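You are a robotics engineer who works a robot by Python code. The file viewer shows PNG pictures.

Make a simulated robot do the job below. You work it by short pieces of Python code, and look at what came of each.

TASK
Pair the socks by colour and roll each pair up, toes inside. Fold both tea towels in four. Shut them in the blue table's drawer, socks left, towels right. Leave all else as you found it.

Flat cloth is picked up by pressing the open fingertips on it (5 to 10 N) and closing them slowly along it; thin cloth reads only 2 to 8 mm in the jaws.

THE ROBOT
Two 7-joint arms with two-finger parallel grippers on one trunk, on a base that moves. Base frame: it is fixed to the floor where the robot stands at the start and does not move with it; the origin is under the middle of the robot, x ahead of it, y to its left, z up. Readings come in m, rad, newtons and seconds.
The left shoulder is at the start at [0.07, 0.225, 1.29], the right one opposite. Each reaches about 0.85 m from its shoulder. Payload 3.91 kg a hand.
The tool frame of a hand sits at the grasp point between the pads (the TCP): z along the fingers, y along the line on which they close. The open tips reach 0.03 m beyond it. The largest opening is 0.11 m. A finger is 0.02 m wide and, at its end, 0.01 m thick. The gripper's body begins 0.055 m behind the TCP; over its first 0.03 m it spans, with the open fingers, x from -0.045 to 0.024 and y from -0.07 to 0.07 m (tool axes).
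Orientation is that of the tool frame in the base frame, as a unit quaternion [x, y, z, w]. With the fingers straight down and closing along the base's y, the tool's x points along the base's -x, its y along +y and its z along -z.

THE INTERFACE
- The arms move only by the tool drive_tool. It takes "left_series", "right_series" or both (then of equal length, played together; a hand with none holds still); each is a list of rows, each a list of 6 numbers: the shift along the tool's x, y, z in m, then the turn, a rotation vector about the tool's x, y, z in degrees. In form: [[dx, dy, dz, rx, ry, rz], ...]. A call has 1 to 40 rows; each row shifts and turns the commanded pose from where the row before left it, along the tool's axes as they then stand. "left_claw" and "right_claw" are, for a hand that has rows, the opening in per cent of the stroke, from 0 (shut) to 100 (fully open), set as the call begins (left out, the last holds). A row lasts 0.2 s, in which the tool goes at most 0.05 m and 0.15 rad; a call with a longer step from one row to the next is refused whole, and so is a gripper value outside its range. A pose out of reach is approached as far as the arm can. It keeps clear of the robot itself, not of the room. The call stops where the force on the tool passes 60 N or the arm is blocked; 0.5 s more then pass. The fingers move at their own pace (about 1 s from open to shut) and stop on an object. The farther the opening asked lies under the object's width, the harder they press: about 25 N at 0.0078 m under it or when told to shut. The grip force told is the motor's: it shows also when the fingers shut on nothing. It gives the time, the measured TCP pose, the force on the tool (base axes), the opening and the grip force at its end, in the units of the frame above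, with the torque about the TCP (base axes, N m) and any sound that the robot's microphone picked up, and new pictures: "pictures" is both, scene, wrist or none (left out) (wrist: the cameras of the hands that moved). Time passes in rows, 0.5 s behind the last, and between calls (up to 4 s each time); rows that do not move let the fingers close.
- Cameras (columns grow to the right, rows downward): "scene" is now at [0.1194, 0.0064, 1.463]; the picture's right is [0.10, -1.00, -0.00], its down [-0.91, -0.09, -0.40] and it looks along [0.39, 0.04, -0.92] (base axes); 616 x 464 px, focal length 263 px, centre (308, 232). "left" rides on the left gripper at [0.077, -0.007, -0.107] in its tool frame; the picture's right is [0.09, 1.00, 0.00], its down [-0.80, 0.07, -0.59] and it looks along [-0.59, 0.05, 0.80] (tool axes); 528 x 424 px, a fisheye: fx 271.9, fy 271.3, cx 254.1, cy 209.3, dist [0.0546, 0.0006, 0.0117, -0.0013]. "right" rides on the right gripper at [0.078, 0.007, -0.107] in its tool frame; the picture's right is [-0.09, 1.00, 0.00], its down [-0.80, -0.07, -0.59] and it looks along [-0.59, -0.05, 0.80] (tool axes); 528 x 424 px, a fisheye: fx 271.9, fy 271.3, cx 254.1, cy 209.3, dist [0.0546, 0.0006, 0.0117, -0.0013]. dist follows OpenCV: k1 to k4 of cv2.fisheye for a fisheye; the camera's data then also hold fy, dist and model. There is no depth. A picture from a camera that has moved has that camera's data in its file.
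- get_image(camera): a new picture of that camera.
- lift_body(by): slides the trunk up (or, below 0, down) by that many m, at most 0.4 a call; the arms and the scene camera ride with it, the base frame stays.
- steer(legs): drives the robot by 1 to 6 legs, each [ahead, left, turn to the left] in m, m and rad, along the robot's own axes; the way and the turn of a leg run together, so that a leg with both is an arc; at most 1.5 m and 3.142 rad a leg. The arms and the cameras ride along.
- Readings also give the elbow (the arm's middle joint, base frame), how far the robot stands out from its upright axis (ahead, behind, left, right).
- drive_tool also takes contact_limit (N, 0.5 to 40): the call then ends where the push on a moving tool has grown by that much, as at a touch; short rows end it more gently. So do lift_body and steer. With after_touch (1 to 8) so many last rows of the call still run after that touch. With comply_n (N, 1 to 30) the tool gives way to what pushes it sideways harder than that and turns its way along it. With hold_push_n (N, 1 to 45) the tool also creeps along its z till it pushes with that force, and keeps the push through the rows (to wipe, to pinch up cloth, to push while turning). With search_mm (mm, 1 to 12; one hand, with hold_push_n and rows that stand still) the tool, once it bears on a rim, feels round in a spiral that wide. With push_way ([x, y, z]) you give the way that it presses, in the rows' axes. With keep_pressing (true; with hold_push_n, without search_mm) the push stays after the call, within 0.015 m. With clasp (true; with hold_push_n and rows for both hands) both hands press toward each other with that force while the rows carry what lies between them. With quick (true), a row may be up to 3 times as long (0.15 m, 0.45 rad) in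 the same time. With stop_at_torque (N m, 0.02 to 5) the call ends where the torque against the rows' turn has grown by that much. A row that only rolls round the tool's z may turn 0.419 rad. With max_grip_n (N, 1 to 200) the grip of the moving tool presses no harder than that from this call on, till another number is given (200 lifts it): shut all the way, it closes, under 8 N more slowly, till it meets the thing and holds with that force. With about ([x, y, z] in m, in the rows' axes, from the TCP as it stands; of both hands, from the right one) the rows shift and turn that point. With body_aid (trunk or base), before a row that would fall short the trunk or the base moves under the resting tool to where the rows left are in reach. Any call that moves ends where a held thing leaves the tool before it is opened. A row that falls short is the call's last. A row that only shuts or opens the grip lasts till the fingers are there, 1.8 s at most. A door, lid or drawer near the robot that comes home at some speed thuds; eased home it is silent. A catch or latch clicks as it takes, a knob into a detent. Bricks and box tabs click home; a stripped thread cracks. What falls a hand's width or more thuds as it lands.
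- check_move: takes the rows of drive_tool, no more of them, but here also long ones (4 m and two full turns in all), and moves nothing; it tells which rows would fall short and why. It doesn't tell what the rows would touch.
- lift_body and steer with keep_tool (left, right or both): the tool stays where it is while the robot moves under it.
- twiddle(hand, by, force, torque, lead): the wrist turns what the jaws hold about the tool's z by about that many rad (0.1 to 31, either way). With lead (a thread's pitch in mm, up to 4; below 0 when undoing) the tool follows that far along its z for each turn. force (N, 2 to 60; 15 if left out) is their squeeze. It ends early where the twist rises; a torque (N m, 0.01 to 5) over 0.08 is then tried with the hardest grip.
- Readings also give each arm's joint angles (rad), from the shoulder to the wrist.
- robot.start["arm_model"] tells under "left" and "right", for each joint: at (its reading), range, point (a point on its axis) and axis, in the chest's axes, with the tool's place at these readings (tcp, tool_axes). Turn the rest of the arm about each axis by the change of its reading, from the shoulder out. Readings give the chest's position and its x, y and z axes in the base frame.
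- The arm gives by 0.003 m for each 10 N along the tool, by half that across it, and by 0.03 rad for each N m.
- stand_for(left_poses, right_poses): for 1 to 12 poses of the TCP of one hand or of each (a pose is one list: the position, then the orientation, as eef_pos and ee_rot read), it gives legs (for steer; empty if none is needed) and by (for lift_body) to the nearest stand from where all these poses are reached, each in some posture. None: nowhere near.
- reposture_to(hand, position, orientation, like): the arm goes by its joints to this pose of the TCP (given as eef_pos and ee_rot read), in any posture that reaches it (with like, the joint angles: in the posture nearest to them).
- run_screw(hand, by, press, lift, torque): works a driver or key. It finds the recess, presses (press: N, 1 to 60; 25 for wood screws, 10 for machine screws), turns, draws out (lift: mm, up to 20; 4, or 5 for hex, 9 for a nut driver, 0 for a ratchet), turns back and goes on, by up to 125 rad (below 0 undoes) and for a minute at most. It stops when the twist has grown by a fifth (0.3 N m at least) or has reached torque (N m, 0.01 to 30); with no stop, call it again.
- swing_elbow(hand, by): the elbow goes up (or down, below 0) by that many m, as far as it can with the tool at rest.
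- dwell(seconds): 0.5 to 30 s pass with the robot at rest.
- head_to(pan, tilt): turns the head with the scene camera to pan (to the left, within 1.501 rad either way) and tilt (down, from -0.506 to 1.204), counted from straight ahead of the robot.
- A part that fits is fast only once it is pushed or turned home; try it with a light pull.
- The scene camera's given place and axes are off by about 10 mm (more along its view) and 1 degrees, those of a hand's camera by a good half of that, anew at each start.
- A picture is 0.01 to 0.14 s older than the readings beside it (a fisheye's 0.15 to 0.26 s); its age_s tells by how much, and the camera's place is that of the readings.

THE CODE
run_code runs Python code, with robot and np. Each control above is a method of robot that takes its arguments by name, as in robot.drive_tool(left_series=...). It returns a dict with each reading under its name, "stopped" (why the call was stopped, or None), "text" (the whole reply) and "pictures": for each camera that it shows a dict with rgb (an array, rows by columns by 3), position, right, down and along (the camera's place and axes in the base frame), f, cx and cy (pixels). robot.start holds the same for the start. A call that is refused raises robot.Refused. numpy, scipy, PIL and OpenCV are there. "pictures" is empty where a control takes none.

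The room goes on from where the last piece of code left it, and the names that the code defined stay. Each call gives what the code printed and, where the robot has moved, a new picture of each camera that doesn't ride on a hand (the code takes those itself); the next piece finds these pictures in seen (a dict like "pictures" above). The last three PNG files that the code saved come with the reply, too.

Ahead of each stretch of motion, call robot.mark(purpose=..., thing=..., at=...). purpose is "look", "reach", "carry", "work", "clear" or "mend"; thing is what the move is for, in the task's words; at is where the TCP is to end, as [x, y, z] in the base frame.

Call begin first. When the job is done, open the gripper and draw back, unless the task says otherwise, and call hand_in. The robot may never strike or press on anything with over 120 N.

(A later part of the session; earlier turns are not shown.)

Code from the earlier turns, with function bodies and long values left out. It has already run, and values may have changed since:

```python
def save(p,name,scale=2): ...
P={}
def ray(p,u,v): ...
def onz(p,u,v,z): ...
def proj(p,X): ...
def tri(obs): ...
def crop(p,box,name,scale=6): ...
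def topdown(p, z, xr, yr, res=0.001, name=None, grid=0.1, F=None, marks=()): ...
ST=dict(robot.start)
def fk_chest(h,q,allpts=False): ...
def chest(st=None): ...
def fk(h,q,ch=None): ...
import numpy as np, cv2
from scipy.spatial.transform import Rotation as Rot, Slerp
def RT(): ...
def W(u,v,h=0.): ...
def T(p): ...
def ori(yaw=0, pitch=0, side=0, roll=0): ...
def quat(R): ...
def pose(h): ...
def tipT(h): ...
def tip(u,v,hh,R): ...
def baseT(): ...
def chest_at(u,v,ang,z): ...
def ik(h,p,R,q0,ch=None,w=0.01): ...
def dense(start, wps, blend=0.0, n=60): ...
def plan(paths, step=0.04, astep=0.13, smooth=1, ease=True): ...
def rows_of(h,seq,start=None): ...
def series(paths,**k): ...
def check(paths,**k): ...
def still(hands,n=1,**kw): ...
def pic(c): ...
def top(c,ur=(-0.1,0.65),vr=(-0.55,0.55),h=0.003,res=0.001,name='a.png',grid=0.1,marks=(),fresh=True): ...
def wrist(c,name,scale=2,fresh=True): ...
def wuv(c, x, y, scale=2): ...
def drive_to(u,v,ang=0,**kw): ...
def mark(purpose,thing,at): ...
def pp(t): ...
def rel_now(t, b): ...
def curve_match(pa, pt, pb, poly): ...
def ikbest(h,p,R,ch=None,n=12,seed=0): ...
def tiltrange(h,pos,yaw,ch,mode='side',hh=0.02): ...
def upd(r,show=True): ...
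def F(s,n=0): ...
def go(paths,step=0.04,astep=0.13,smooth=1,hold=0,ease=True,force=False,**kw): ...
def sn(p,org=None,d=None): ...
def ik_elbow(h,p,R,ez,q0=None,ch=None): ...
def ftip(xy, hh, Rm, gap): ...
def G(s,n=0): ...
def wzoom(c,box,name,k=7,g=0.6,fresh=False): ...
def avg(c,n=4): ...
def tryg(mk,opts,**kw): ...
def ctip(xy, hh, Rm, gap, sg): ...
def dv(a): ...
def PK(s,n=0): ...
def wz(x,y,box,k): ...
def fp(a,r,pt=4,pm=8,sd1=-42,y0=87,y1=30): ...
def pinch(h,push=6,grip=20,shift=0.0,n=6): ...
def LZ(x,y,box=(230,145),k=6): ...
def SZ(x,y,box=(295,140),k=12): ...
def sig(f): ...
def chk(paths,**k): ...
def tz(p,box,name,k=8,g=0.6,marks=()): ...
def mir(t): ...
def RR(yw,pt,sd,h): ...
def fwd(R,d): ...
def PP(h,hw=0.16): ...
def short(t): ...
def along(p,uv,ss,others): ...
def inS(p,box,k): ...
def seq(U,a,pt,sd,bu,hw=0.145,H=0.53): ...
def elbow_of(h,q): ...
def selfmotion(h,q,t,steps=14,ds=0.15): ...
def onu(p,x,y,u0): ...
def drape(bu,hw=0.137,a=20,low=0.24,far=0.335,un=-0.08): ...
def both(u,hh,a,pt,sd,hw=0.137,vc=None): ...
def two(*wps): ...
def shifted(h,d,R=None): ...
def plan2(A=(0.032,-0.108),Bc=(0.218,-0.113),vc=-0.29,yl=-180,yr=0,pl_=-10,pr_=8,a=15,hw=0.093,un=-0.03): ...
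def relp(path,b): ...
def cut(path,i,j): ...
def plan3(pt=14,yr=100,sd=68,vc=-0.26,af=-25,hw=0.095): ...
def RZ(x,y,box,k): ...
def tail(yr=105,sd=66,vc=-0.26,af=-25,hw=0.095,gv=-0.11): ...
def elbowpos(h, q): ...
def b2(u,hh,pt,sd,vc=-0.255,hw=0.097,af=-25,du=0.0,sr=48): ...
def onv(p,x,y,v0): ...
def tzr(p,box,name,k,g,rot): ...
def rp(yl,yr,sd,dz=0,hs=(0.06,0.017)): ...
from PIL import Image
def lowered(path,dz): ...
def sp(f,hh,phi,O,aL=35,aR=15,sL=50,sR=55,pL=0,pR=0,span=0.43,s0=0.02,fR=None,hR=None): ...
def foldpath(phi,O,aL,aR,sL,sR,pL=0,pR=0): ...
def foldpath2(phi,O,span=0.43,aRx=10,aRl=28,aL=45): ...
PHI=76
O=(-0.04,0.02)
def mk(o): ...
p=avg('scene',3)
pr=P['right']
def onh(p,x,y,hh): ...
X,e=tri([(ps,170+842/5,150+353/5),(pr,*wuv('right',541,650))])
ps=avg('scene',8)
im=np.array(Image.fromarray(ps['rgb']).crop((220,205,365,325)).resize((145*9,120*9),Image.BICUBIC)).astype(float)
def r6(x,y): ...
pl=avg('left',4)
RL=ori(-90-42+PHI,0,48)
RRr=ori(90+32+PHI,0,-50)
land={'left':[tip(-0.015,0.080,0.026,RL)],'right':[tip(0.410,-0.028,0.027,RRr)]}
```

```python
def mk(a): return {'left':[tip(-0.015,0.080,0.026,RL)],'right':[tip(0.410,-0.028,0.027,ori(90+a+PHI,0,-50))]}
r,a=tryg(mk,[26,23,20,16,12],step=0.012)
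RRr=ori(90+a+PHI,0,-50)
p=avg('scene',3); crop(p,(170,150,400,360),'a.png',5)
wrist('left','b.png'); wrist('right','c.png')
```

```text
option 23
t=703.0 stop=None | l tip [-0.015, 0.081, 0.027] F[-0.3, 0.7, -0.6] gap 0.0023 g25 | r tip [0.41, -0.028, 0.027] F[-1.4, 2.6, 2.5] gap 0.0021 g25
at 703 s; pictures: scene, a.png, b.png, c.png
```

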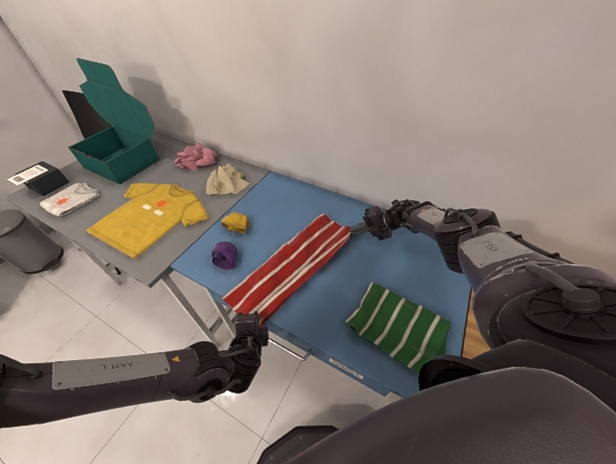

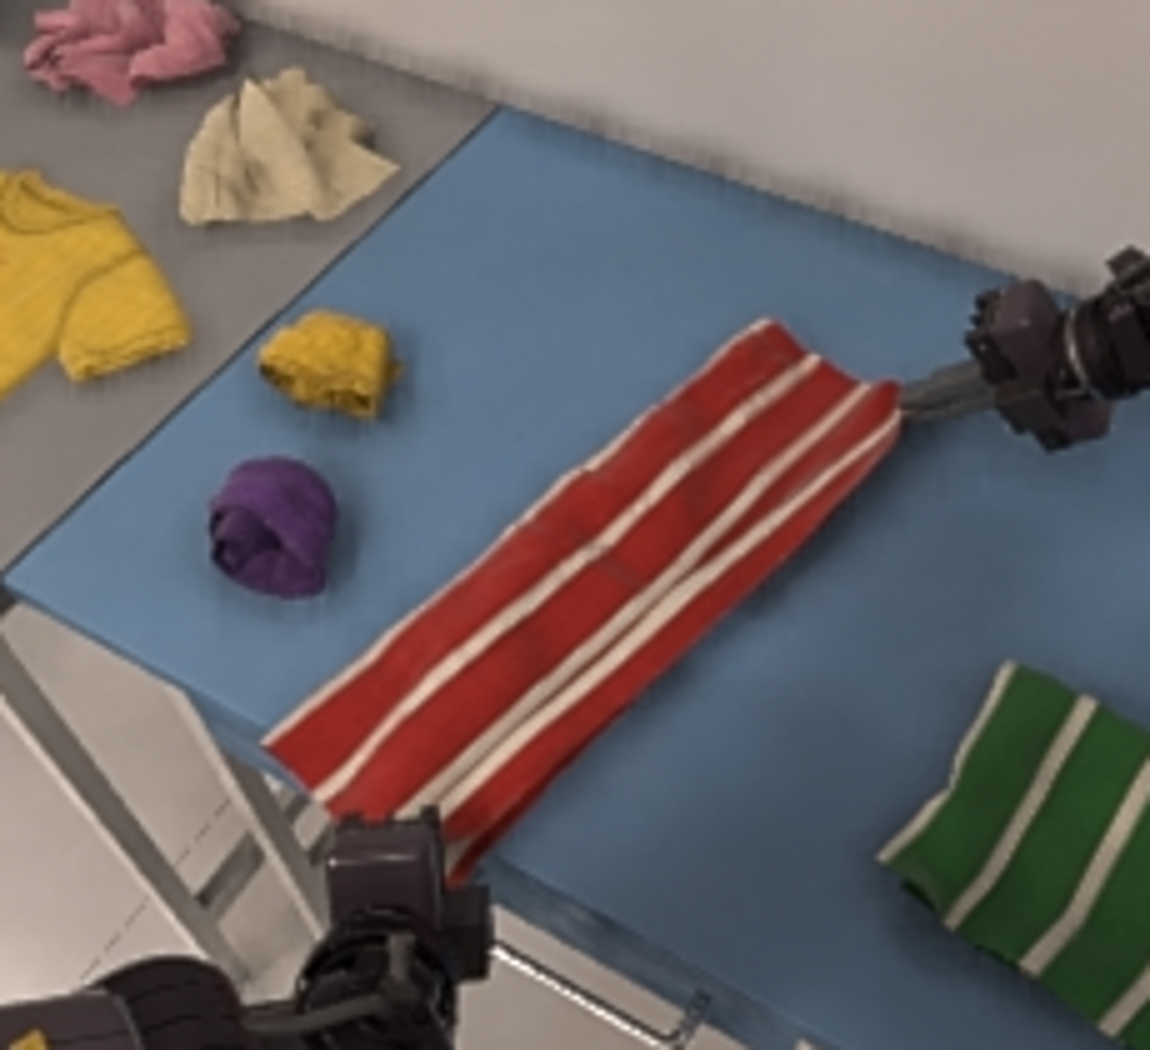

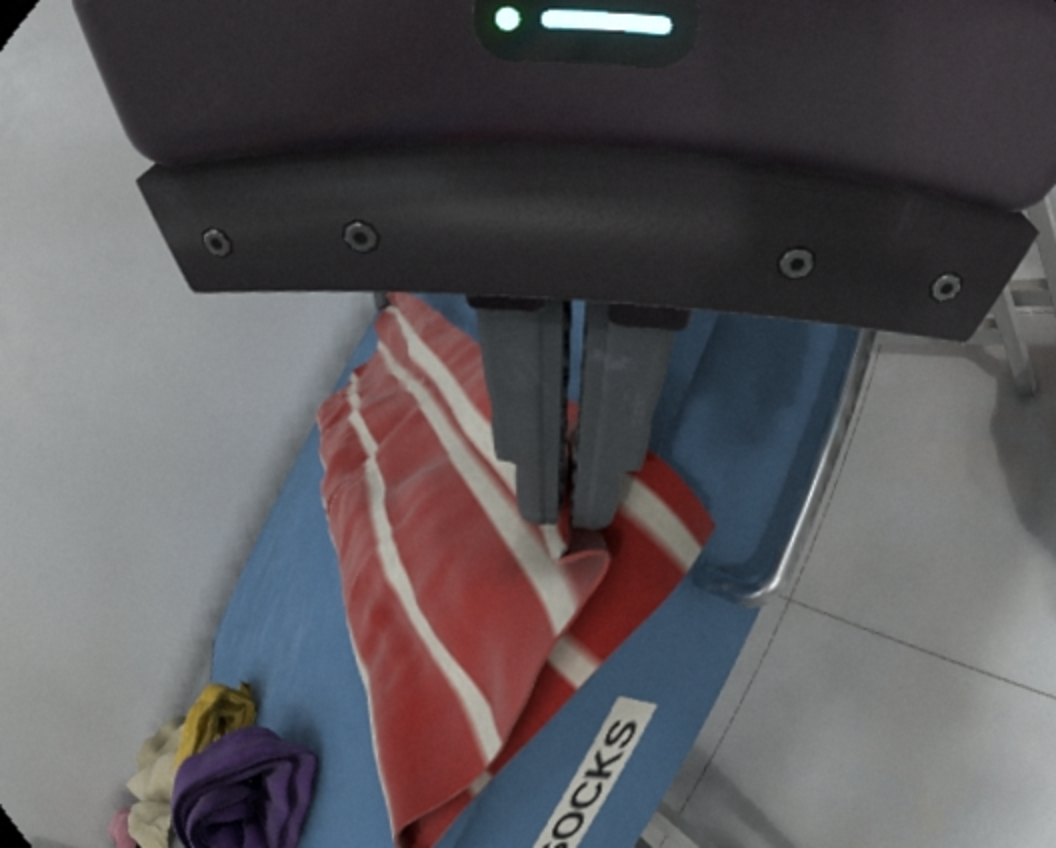

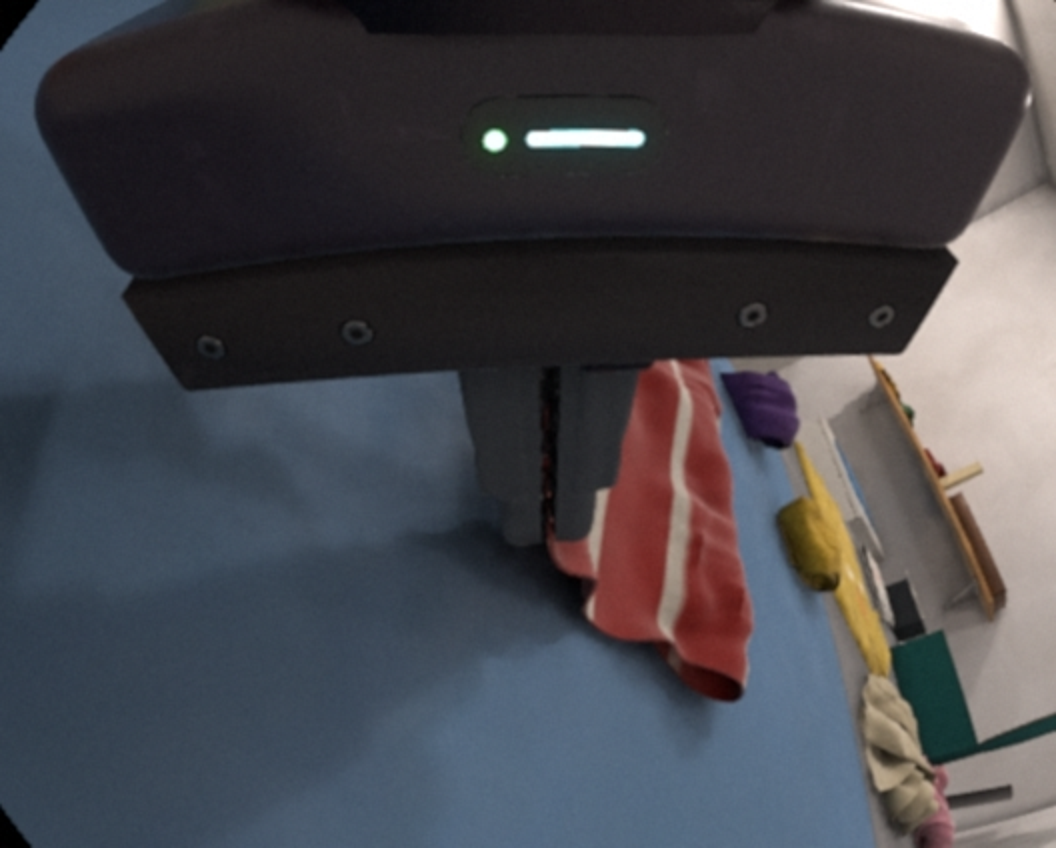

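```python
pl=P['left']; pr=P['right']
print('corner',onh(pl,*wuv('left',715,525),0.008),'G',onh(pl,*wuv('left',700,555),0.008),'F',onh(pl,*wuv('left',590,675),0.01),'B',onh(pl,*wuv('left',565,632),0.02),'fold',onh(pl,*wuv('left',398,845),0.02),'farfold',onh(pr,*wuv('right',742,695),0.02))
ph=np.radians(PHI); F2=np.array([np.cos(ph),np.sin(ph)])
tl=np.array([-0.017,0.080])-0.016*F2; tr=np.array([0.408,-0.028])-0.016*F2
r=go({'left':[tip(*tl,0.026,RL)],'right':[tip(*tr,0.027,RRr)]},step=0.008)
p=avg('scene',3); crop(p,(170,150,400,360),'a.png',5)
wrist('left','b.png'); wrist('right','c.png')
```

```text
corner [-0.0597  0.0701  0.008 ] G [-0.0593  0.0783  0.008 ] F [-0.0458  0.1188  0.01  ] B [-0.0405  0.111   0.02  ] fold [-0.0199  0.2028  0.02  ] farfold [0.439 0.117 0.02 ]
t=705.2 stop=None | l tip [-0.021, 0.064, 0.026] F[-1.4, 0.8, 0.9] gap 0.0023 g25 | r tip [0.402, -0.044, 0.029] F[-2.7, 2.1, 2.7] gap 0.0021 g25
at 706 s; pictures: scene, a.png, b.png, c.png
```

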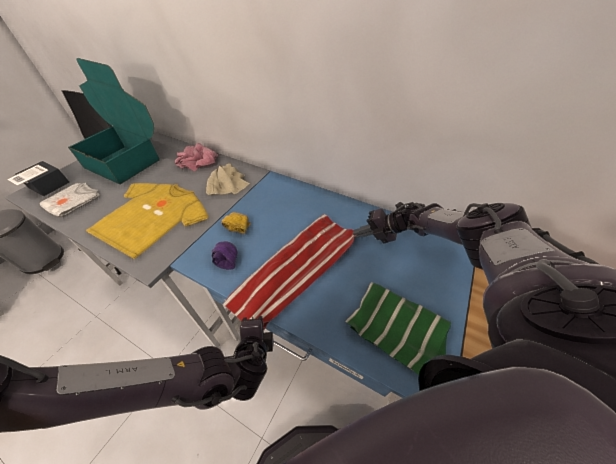

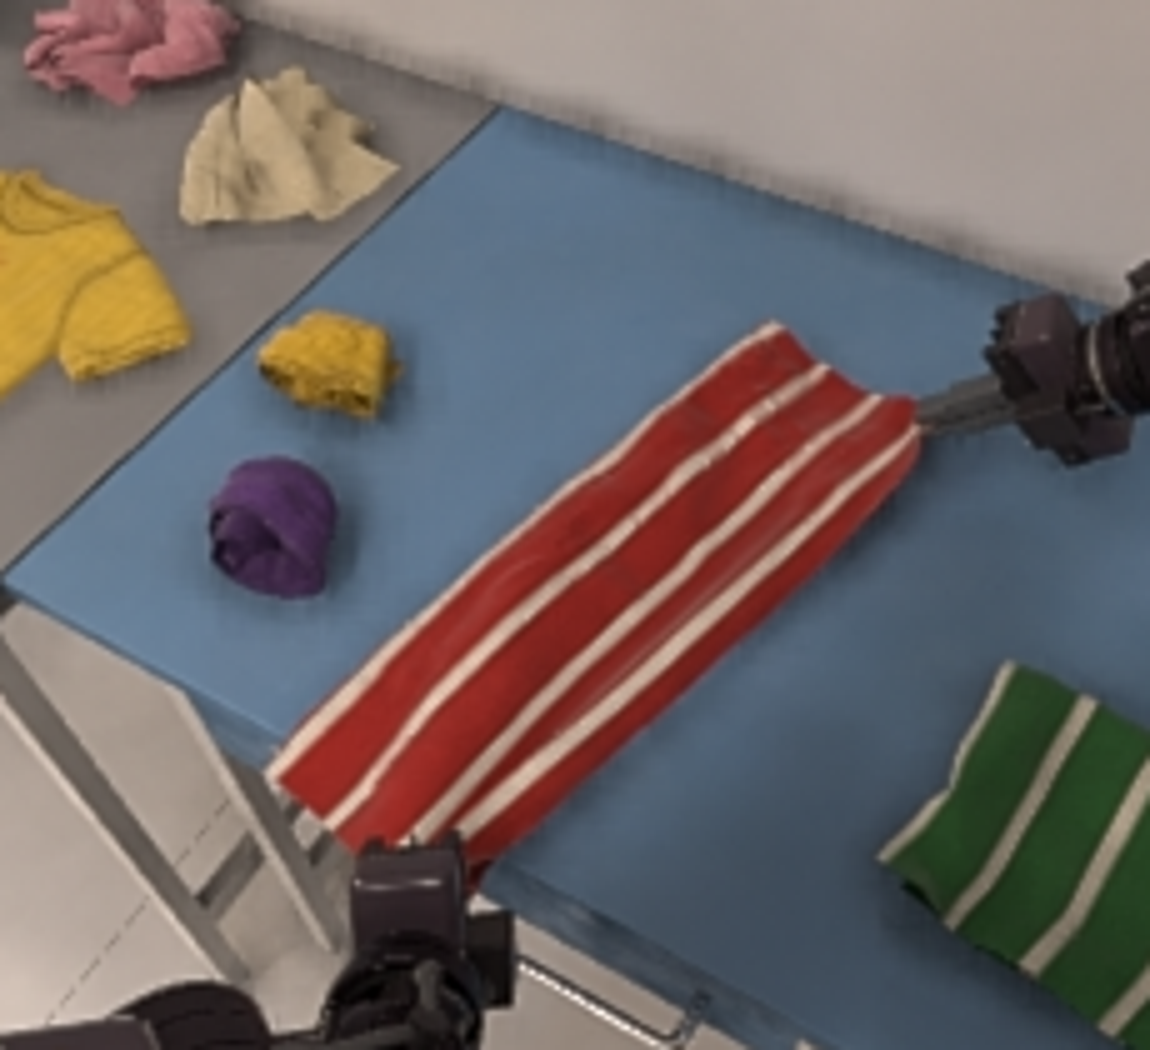

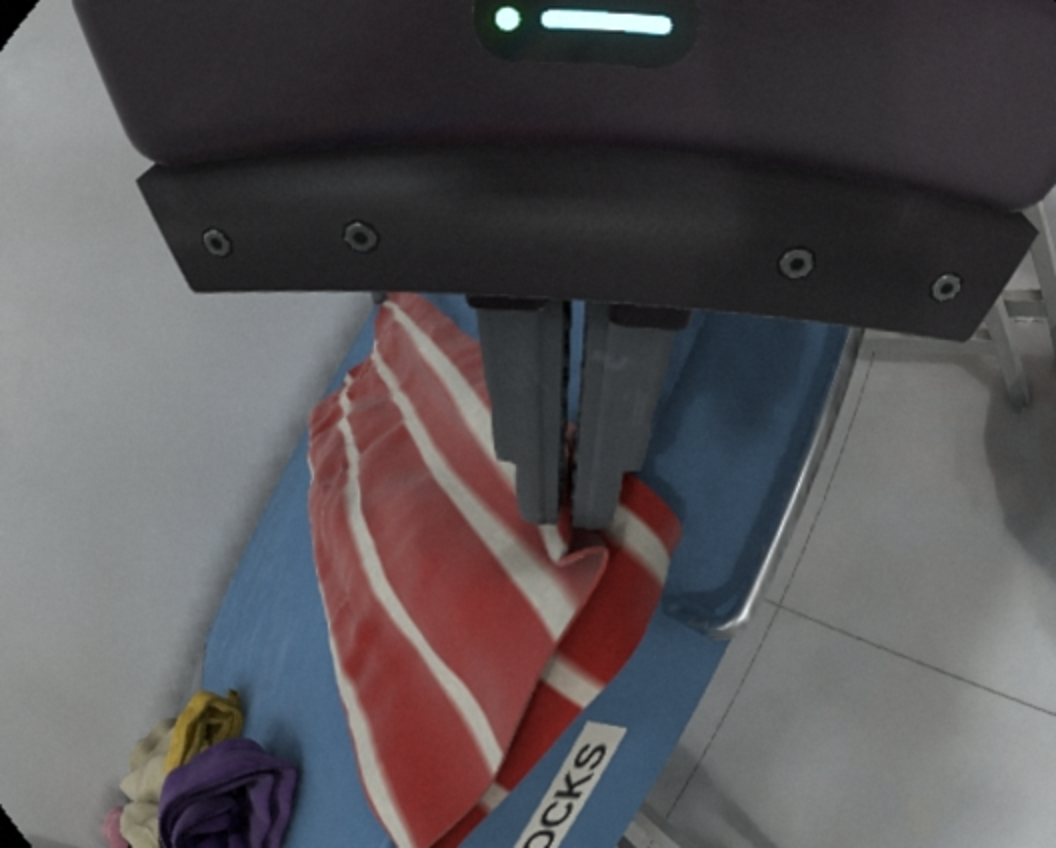

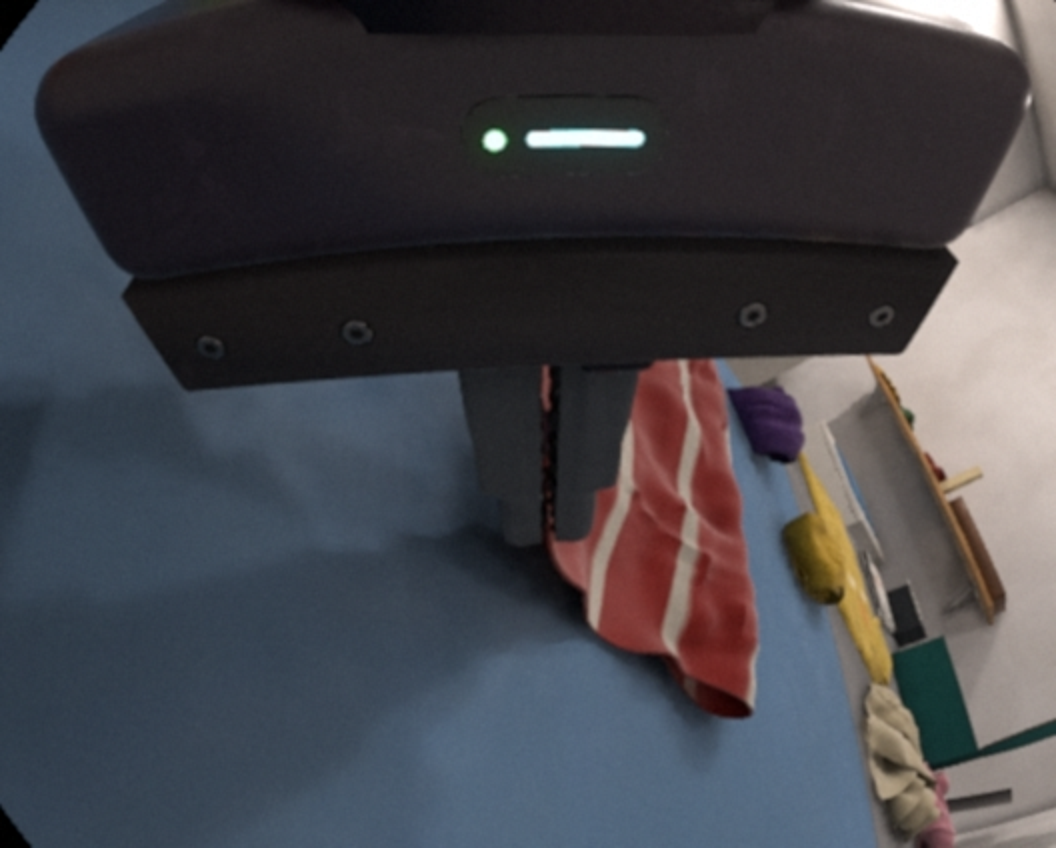

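```python
pl=avg('left',3); pr=avg('right',3)
def sf(q): 
    d=np.array(q[:2])-np.array(O); return np.round([d@np.array([np.sin(ph),-np.cos(ph)]),d@F2],3).tolist()
for nm,xy,hs in [('corner',(682,525),(-0.005,0.008)),('G',(668,565),(-0.005,0.008)),('F',(590,695),(0.0,0.01)),('E',(492,803),(0.005,0.012)),('B',(565,628),(0.01,0.02)),('C',(500,765),(0.012,0.02)),('D',(412,845),(0.015,0.025))]:
    print(nm,[sf(onh(pl,*wuv('left',*xy),hh)) for hh in hs])
for nm,xy,hs in [('B',(593,625),(0.018,0.025)),('C',(670,650),(0.018,0.025)),('E',(688,688),(0.012,)),('D',(753,708),(0.02,0.028))]:
    print('far',nm,[sf(onh(pr,*wuv('right',*xy),hh)) for hh in hs])
print(sf(tipT('left')),sf(tipT('right')))
top('scene',ur=(-0.15,0.55),vr=(-0.2,0.35),h=0.018,res=0.0007,name='a.png',grid=0.05)
```

```text
corner [[-0.013, 0.033], [-0.025, 0.031]]
G [[-0.018, 0.044], [-0.029, 0.041]]
F [[-0.029, 0.085], [-0.037, 0.079]]
E [[-0.032, 0.13], [-0.038, 0.123]]
B [[-0.015, 0.074], [-0.025, 0.069]]
C [[-0.031, 0.115], [-0.038, 0.107]]
D [[-0.029, 0.161], [-0.038, 0.147]]
far B [[0.462, 0.085], [0.469, 0.077]]
far C [[0.445, 0.133], [0.453, 0.121]]
far E [[0.448, 0.158]]
far D [[0.438, 0.208], [0.448, 0.188]]
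[0.008, 0.047] [0.444, 0.045]
at 706 s; pictures: a.png
```

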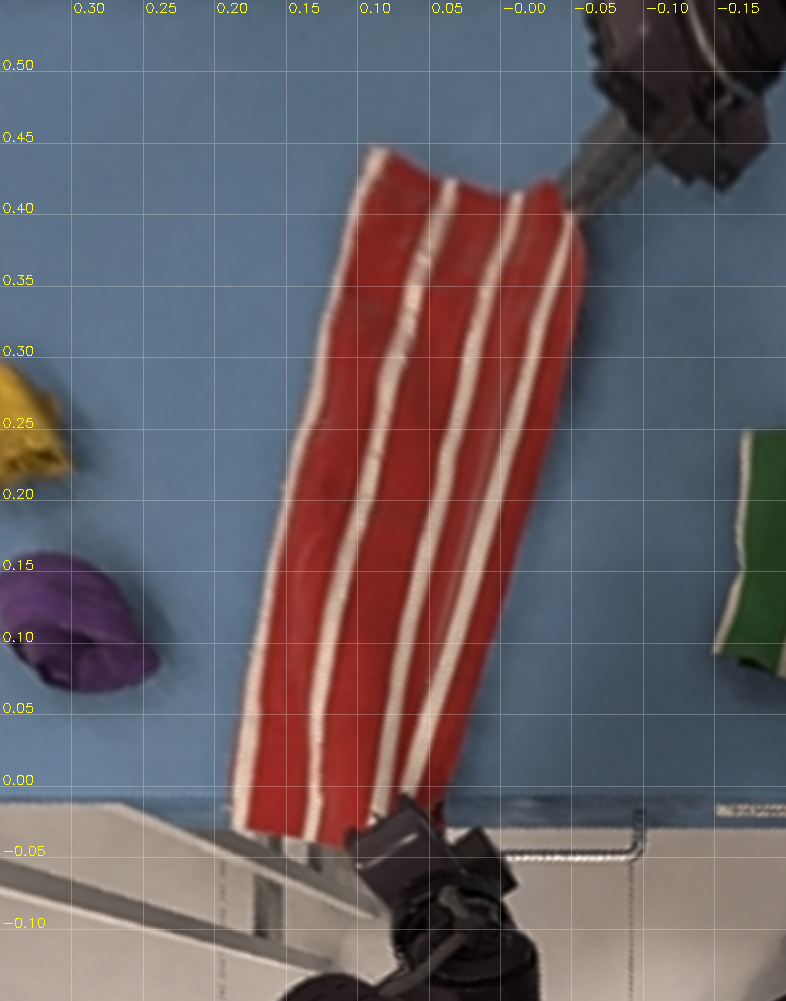

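```python
mark('clear','red tea towel',W(-0.07,0.03,0.05))
r=upd(robot.drive_tool(left_series=[[0,0.004,0,0,0,0]]*2+[[0]*6]*2,right_series=[[0,-0.004,0,0,0,0]]*2+[[0]*6]*2,left_claw=16,right_claw=16))
def back(h,d,dh):
    p,R=pose(h); z=R[:,2].copy(); z[2]=0; z/=np.linalg.norm(z); return (p-z*d+np.array([0,0,dh]),R)
pa={h:[back(h,0.025,0.003),back(h,0.055,0.015)] for h in ('left','right')}
r=go(pa,step=0.015)
p=avg('scene',3); crop(p,(170,150,400,360),'a.png',5)
wrist('left','b.png'); wrist('right','c.png')
```

```text
t=706.4 stop=None | l tip [-0.016, 0.067, 0.032] F[-2.7, 0.1, 0.6] gap 0.0174 g0 | r tip [0.401, -0.039, 0.034] F[-1.7, 1.2, 3.1] gap 0.0172 g0
    {'left_mean force': [-2.43, -0.77, 0.69], 'right_mean force': [-2.08, 0.55, 3.1]}
t=707.9 stop=None | l tip [-0.062, 0.036, 0.046] F[-0.5, 0.2, 0.1] gap 0.0174 g0 | r tip [0.41, -0.093, 0.05] F[-2.5, 2.1, 1.8] gap 0.0172 g0
at 708 s; pictures: scene, a.png, b.png, c.png
```

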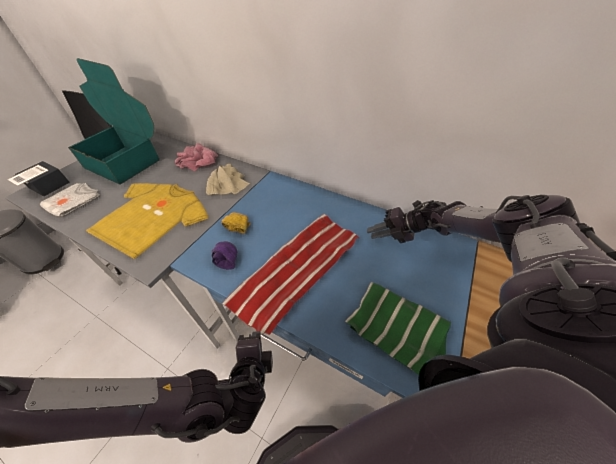

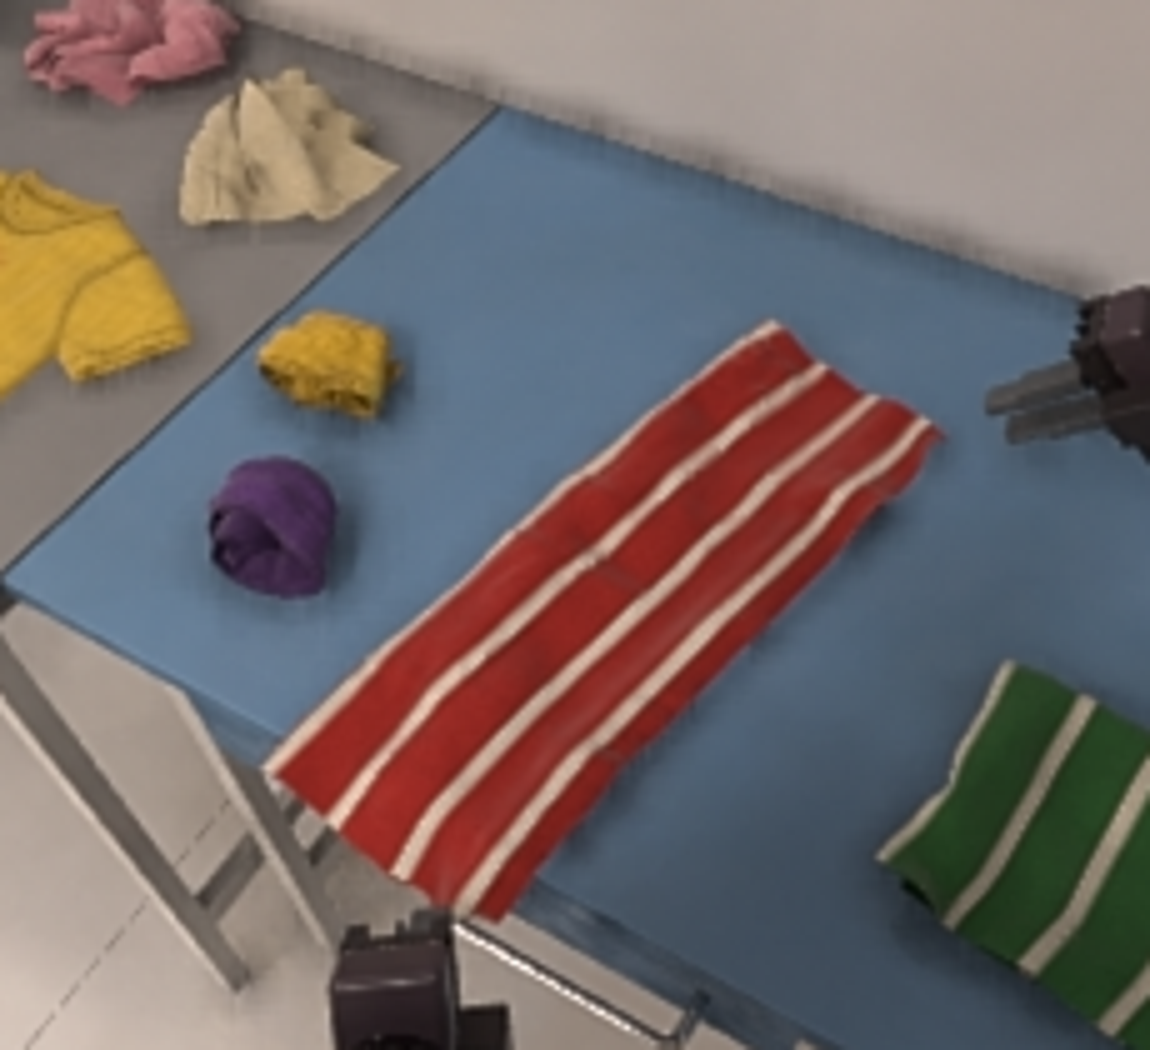

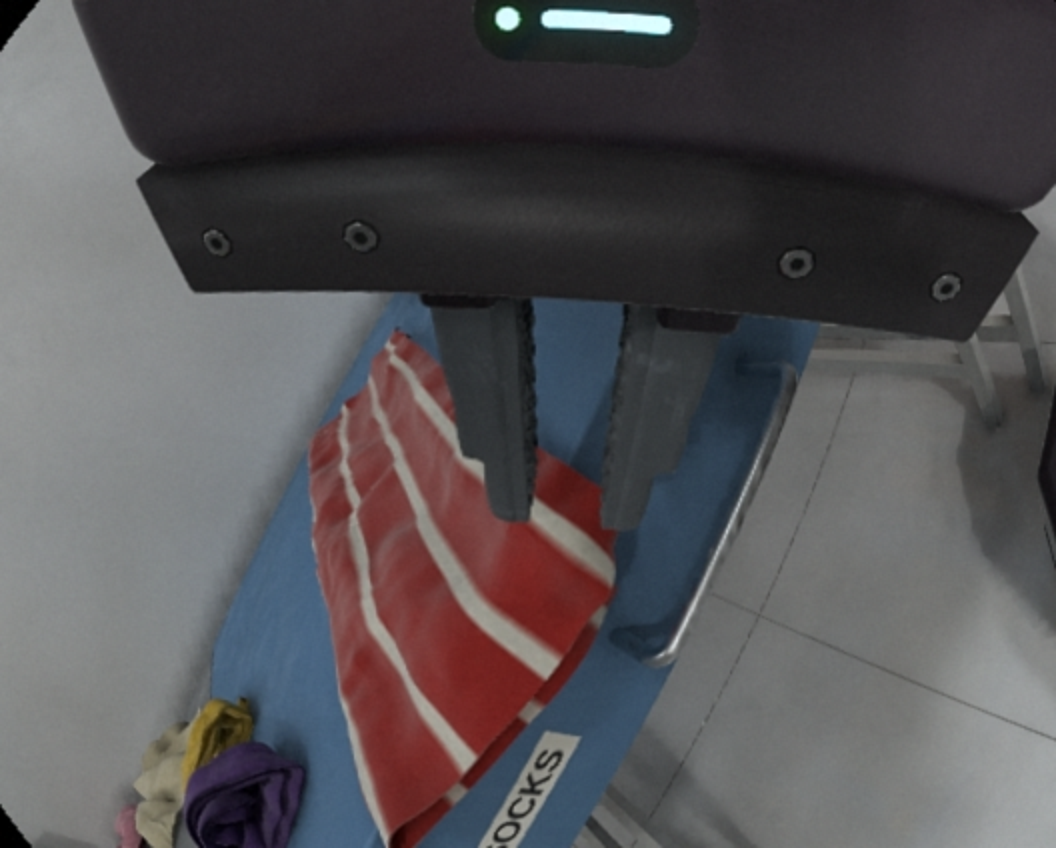

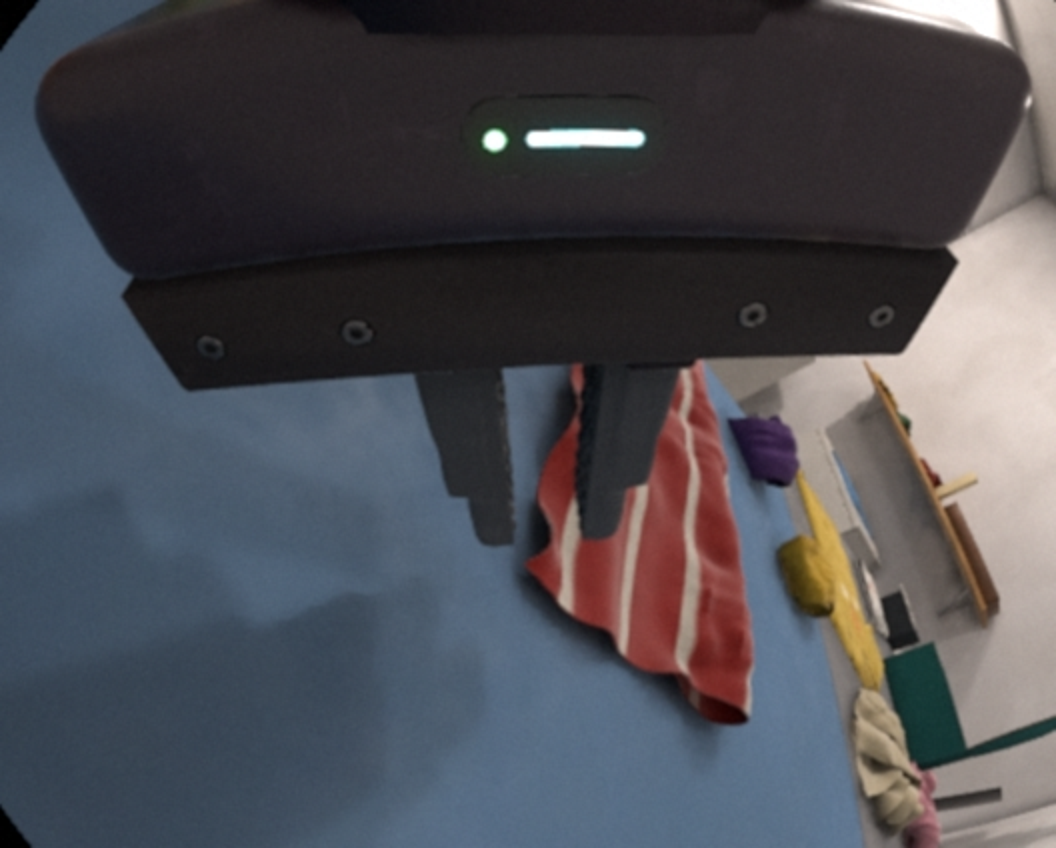

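```python
pl=avg('left',3); ps=avg('scene',4)
for nm,ls,ss in [('fold',(392,846),(272,775)),('C',(470,765),(335,822)),('B',(548,672),(398,875)),('A',(612,578),(460,908))]:
    X,e=tri([(ps,170+ss[0]/5,150+ss[1]/5),(pl,*wuv('left',*ls))]); print(nm,np.round(T(X),3),e)
print('G',[onh(pl,*wuv('left',598,618),hh) for hh in (-0.01,0.0,0.01)],'F',[onh(pl,*wuv('left',530,712),hh) for hh in (-0.005,0.005)])
print('top corner',[onh(ps,170+497/5,150+922/5,hh) for hh in (0,0.015)])
def g2(u,hh,vc,sd,aL=20,aR=20,hw=0.062,pt=0,rot=0):
    c,s=np.cos(np.radians(rot)),np.sin(np.radians(rot))
    return {'left':tip(u-s*hw,vc+c*hw,hh,ori(-90-aL+rot,pt,sd)),'right':tip(u+s*hw,vc-c*hw,hh,ori(90+aR+rot,pt,-sd))}
def seq(a,vc=0.10):
    return two(g2(-0.09,0.14,0.12,60,a,a,hw=0.09),g2(-0.07,0.02,0.12,62,a,a),g2(-0.02,0.008,0.12,62,a,a),g2(0.03,0.25,vc,55,a,a,pt=5),g2(0.0,0.52,vc,60,a,a,pt=10),g2(-0.05,0.42,vc,55,a,a,pt=10),g2(0.12,0.32,vc,55,a,a,pt=5),g2(0.28,0.17,vc,58,a,a),g2(0.12,0.2,vc,52,a,a),g2(-0.01,0.035,vc,48,a,a))
for ub in (-0.46,-0.50,-0.54):
    for a in (15,25,35):
        pa=relp(seq(a),(ub,0.11,0))
        print(ub,a,short(chk(pa,step=0.075,astep=0.3))[:230])
```

```text
fold [-0.031  0.187  0.014] [array([-1.9, -0. ]), array([-2.5,  6. ])]
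C [-0.03   0.143 -0.002] [array([-1.3, -0.4]), array([-2.6,  4.2])]
B [-0.035  0.094 -0.011] [array([-0.9, -0.6]), array([-2.8,  3. ])]
A [-0.031  0.052 -0.021] [array([-0.2, -0.2]), array([-0.8,  0.6])]
G [array([-0.0454,  0.0679, -0.01  ]), array([-0.0555,  0.066 ,  0.    ]), array([-0.0656,  0.0641,  0.01  ])] F [array([-0.0422,  0.1122, -0.005 ]), array([-0.0529,  0.1071,  0.005 ])]
top corner [array([-0.0333,  0.0221,  0.    ]), array([-0.037 ,  0.0177,  0.015 ])]
-0.46 15 left hand would fall short: row 18, 19 (row 18: joint 4, 5 at its end (1 is at the shoulder); short by 0.034 m and 0.052 rad) | right hand would fall short: row 17, 18, 19 (row 17: joint 4, 5 at its end (1 is at the shoulder); sho
-0.46 25 left hand would fall short: row 17, 18 (row 17: joint 4, 5 at its end (1 is at the shoulder); short by 0.016 m and 0.017 rad) | right hand would fall short: row 17, 18 (row 17: joint 4, 5 at its end (1 is at the shoulder); short b
-0.46 35 left hand would fall short: row 17, 18 (row 17: joint 4 at its end (1 is at the shoulder); short by 0.009 m and 0.017 rad) | right hand would fall short: row 17, 18 (row 17: joint 4 at its end (1 is at the shoulder); short by 0.00
-0.5 15 every row is in reach
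-0.5 25 every row is in reach
-0.5 35 every row is in reach
-0.54 15 every row is in reach
-0.54 25 every row is in reach
-0.54 35 every row is in reach
at 708 s; pictures: scene
```

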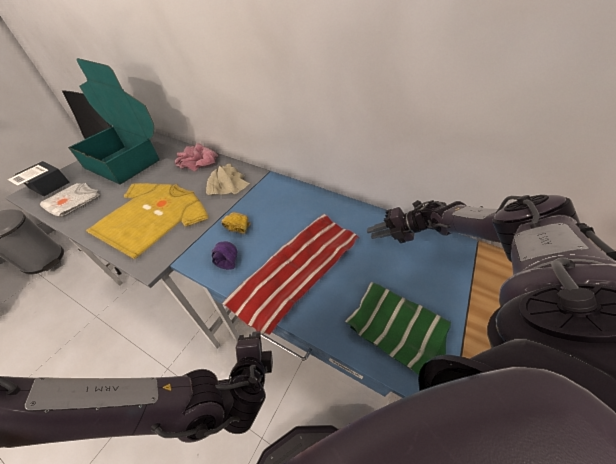

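```python
B2=(-0.52,0.09,0)
mark('reach','red tea towel',W(-0.08,0.12,0.03))
tg=relp(two(g2(-0.10,0.10,0.115,62,22,18,hw=0.072)),B2)
print([np.round(T(tg[h][0][0]),3) for h in tg])
Rm=Rot.from_matrix([pose('right')[1],tg['right'][0][1]]).mean().as_matrix()
Lm=Rot.from_matrix([pose('left')[1],tg['left'][0][1]]).mean().as_matrix()
pa={'left':[(0.35*pose('left')[0]+0.65*tg['left'][0][0],Lm),tg['left'][0]],'right':[tip(0.22,-0.05,0.16,Rm),tg['right'][0]]}
print(short(chk(pa,step=0.04)))
r=go(pa,step=0.04,left_claw=52,right_claw=52)
drive_to(*B2)
r=upd(robot.head_to(pan=0.0,tilt=0.85))
p=avg('scene',3); Image.fromarray(p['rgb']).resize((1232,928),Image.LANCZOS).save('a.png')
wrist('left','b.png'); wrist('right','c.png')
print(ST['left_joint angles'],ST['right_joint angles'])
```

```text
[array([-0.222,  0.112,  0.114]), array([-0.082,  0.03 ,  0.114])]
every row is in reach
t=712.0 stop=None | l tip [-0.201, 0.128, 0.099] F[-0.0, 1.9, 3.3] gap 0.0575 g0 | r tip [-0.077, 0.056, 0.098] F[-1.9, 2.1, 2.8] gap 0.0572 g0
t=715.1 stop=None | l tip [-0.108, 0.201, 0.1] F[0.8, 1.5, 2.2] gap 0.0575 g0 | r tip [-0.103, 0.057, 0.099] F[0.6, 2.8, 3.3] gap 0.0572 g0
base [-0.5227  0.0858  1.8183]
t=716.5 stop=None | l tip [-0.108, 0.202, 0.099] F[1.2, 1.5, 2.9] gap 0.0575 g0 | r tip [-0.103, 0.058, 0.099] F[1.9, 2.4, 2.4] gap 0.0572 g0
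[1.023, 0.764, -2.449, 1.976, 1.143, -0.681, -0.63] [0.433, 0.709, -1.745, 1.932, 1.021, -0.642, -1.009]
at 717 s; pictures: scene, a.png, b.png, c.png
```

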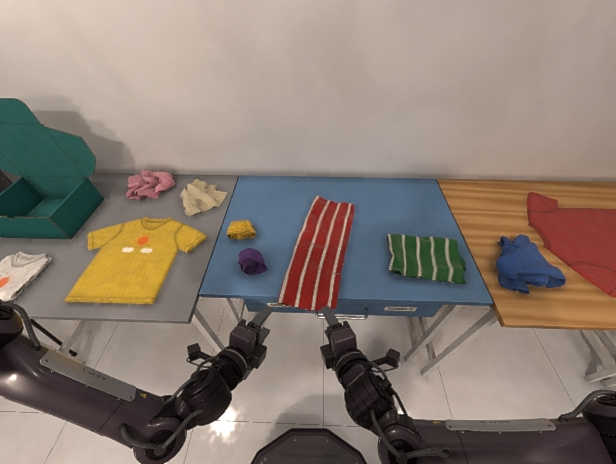

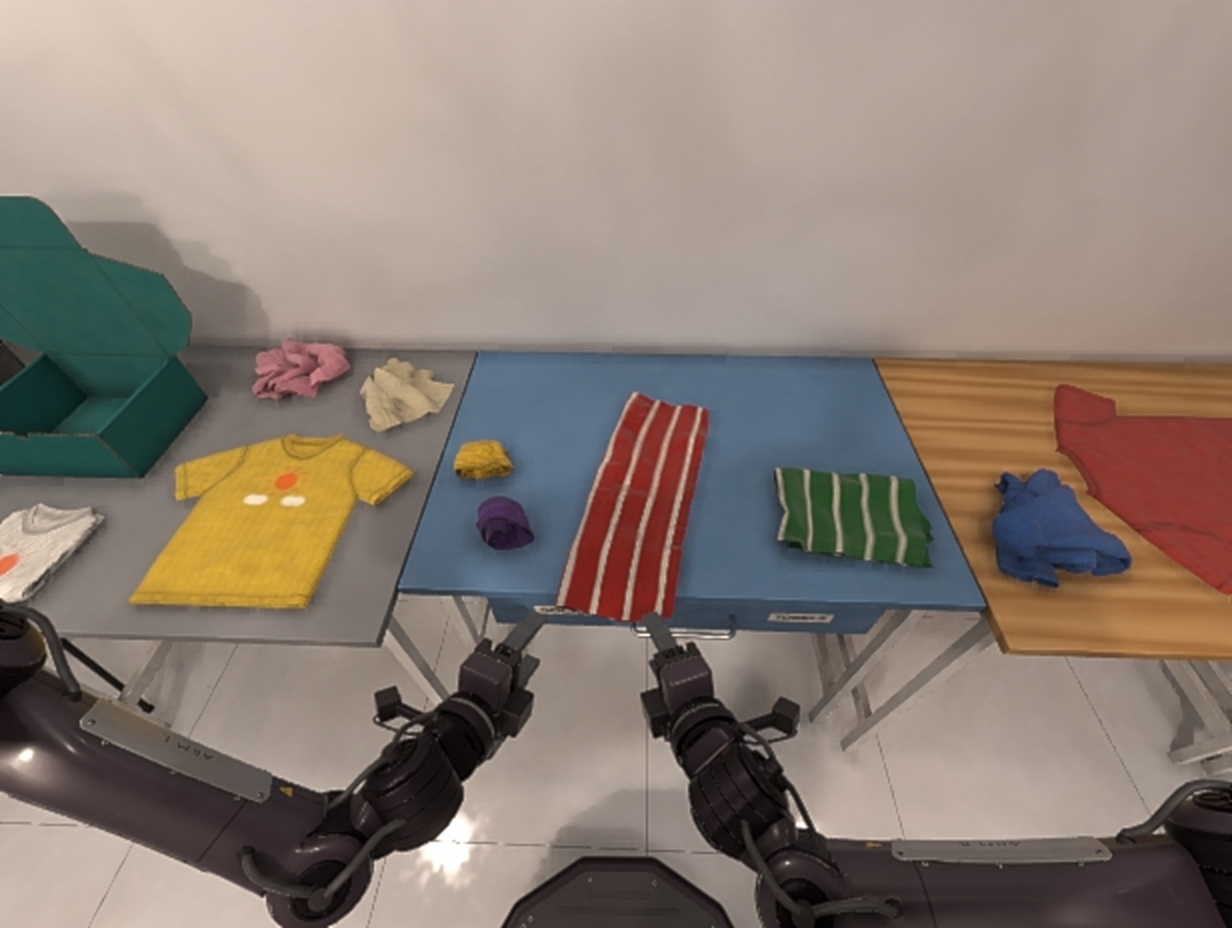

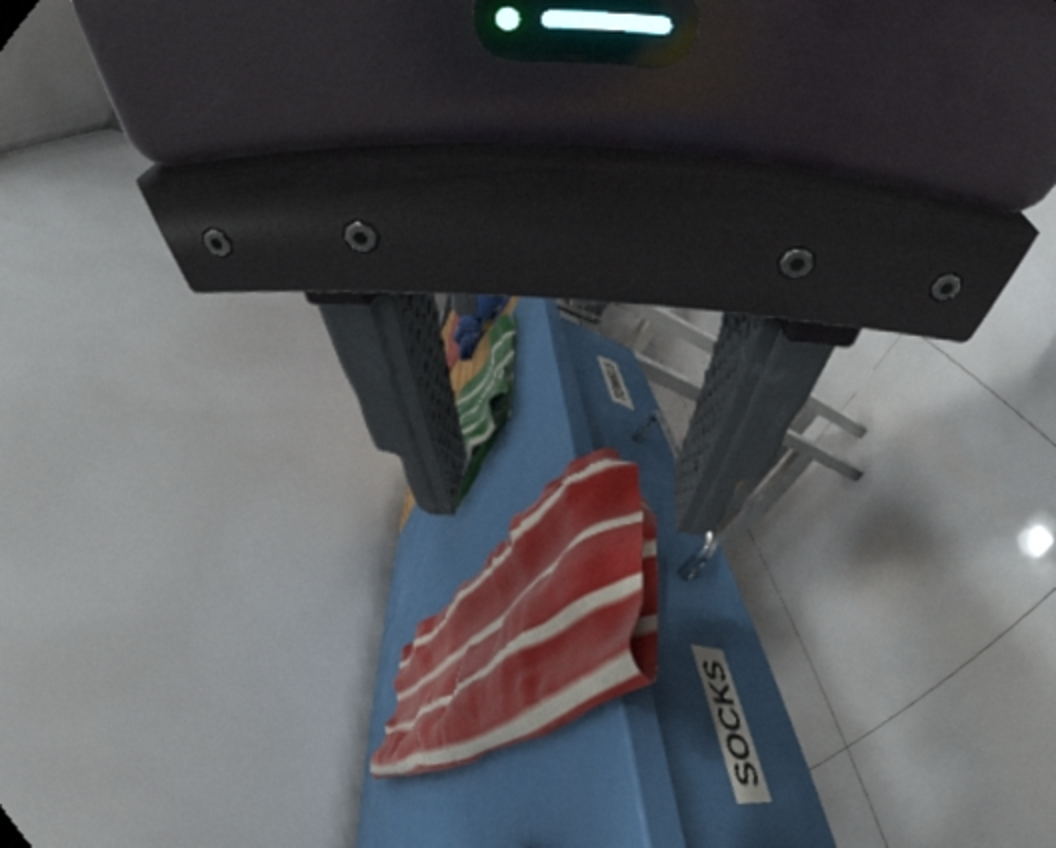

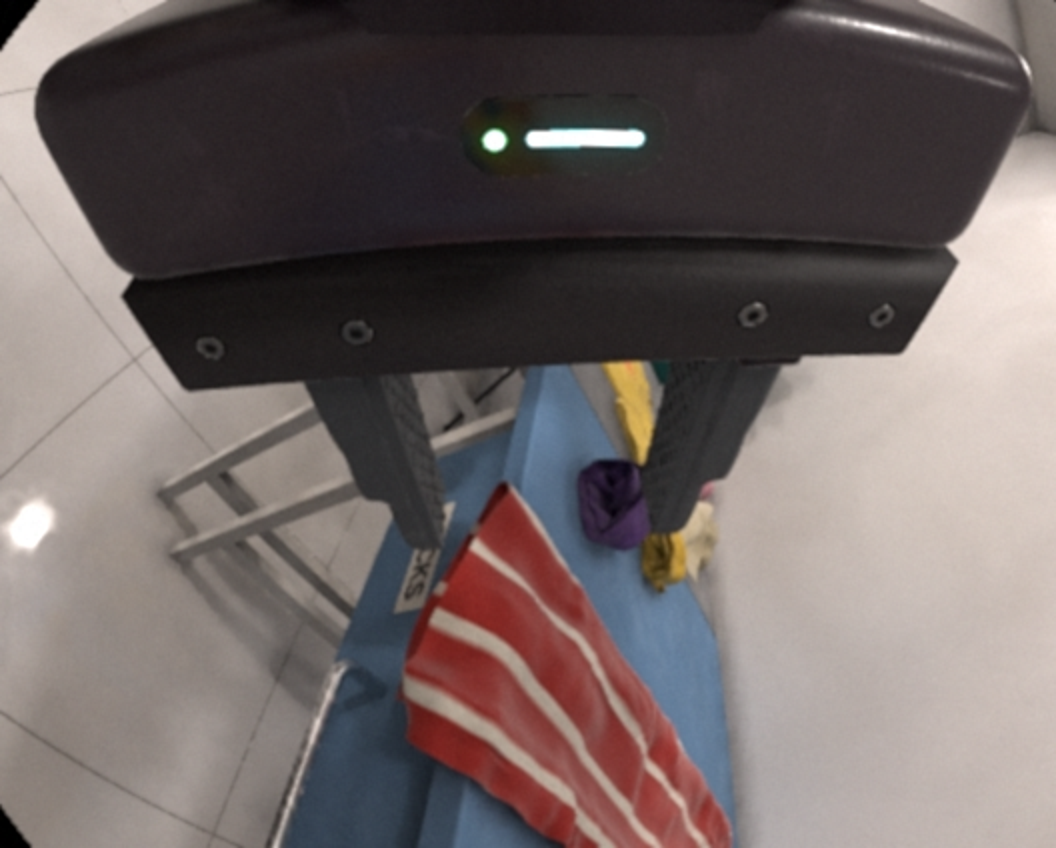

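```python
pl=avg('left',3); pr=avg('right',3)
for nm,ls,rs in [('fold',(652,680),(503,484)),('D',(632,655),(513,490)),('C',(642,585),(473,543)),('B',(642,517),(433,618)),('A',(636,464),(405,688)),('E',(656,622),(466,541)),('F',(657,547),(436,588))]:
    X,e=tri([(pl,*wuv('left',*ls)),(pr,*wuv('right',*rs))]); print(nm,np.round(T(X),3),e)
tz(pl,(270,205,360,360),'a.png',k=7); tz(pr,(180,230,290,400),'b.png',k=6)
```

```text
fold [-0.014  0.199  0.001] [array([ 5.7, -1.1]), array([4.1, 1.1])]
D [-0.016  0.187  0.011] [array([ 5.7, -1. ]), array([4.3, 1. ])]
C [-0.021  0.144 -0.004] [array([ 3.5, -0.8]), array([3.3, 0.9])]
B [-0.025  0.092 -0.015] [array([ 2.9, -0.8]), array([3.5, 1. ])]
A [-0.031  0.049 -0.015] [array([ 3.4, -1. ]), array([5. , 1.5])]
E [-0.011  0.158 -0.018] [array([ 2.7, -0.7]), array([2.4, 0.7])]
F [-0.024  0.114 -0.02 ] [array([ 3.4, -1. ]), array([3.6, 1.1])]
at 717 s; pictures: a.png, b.png
```

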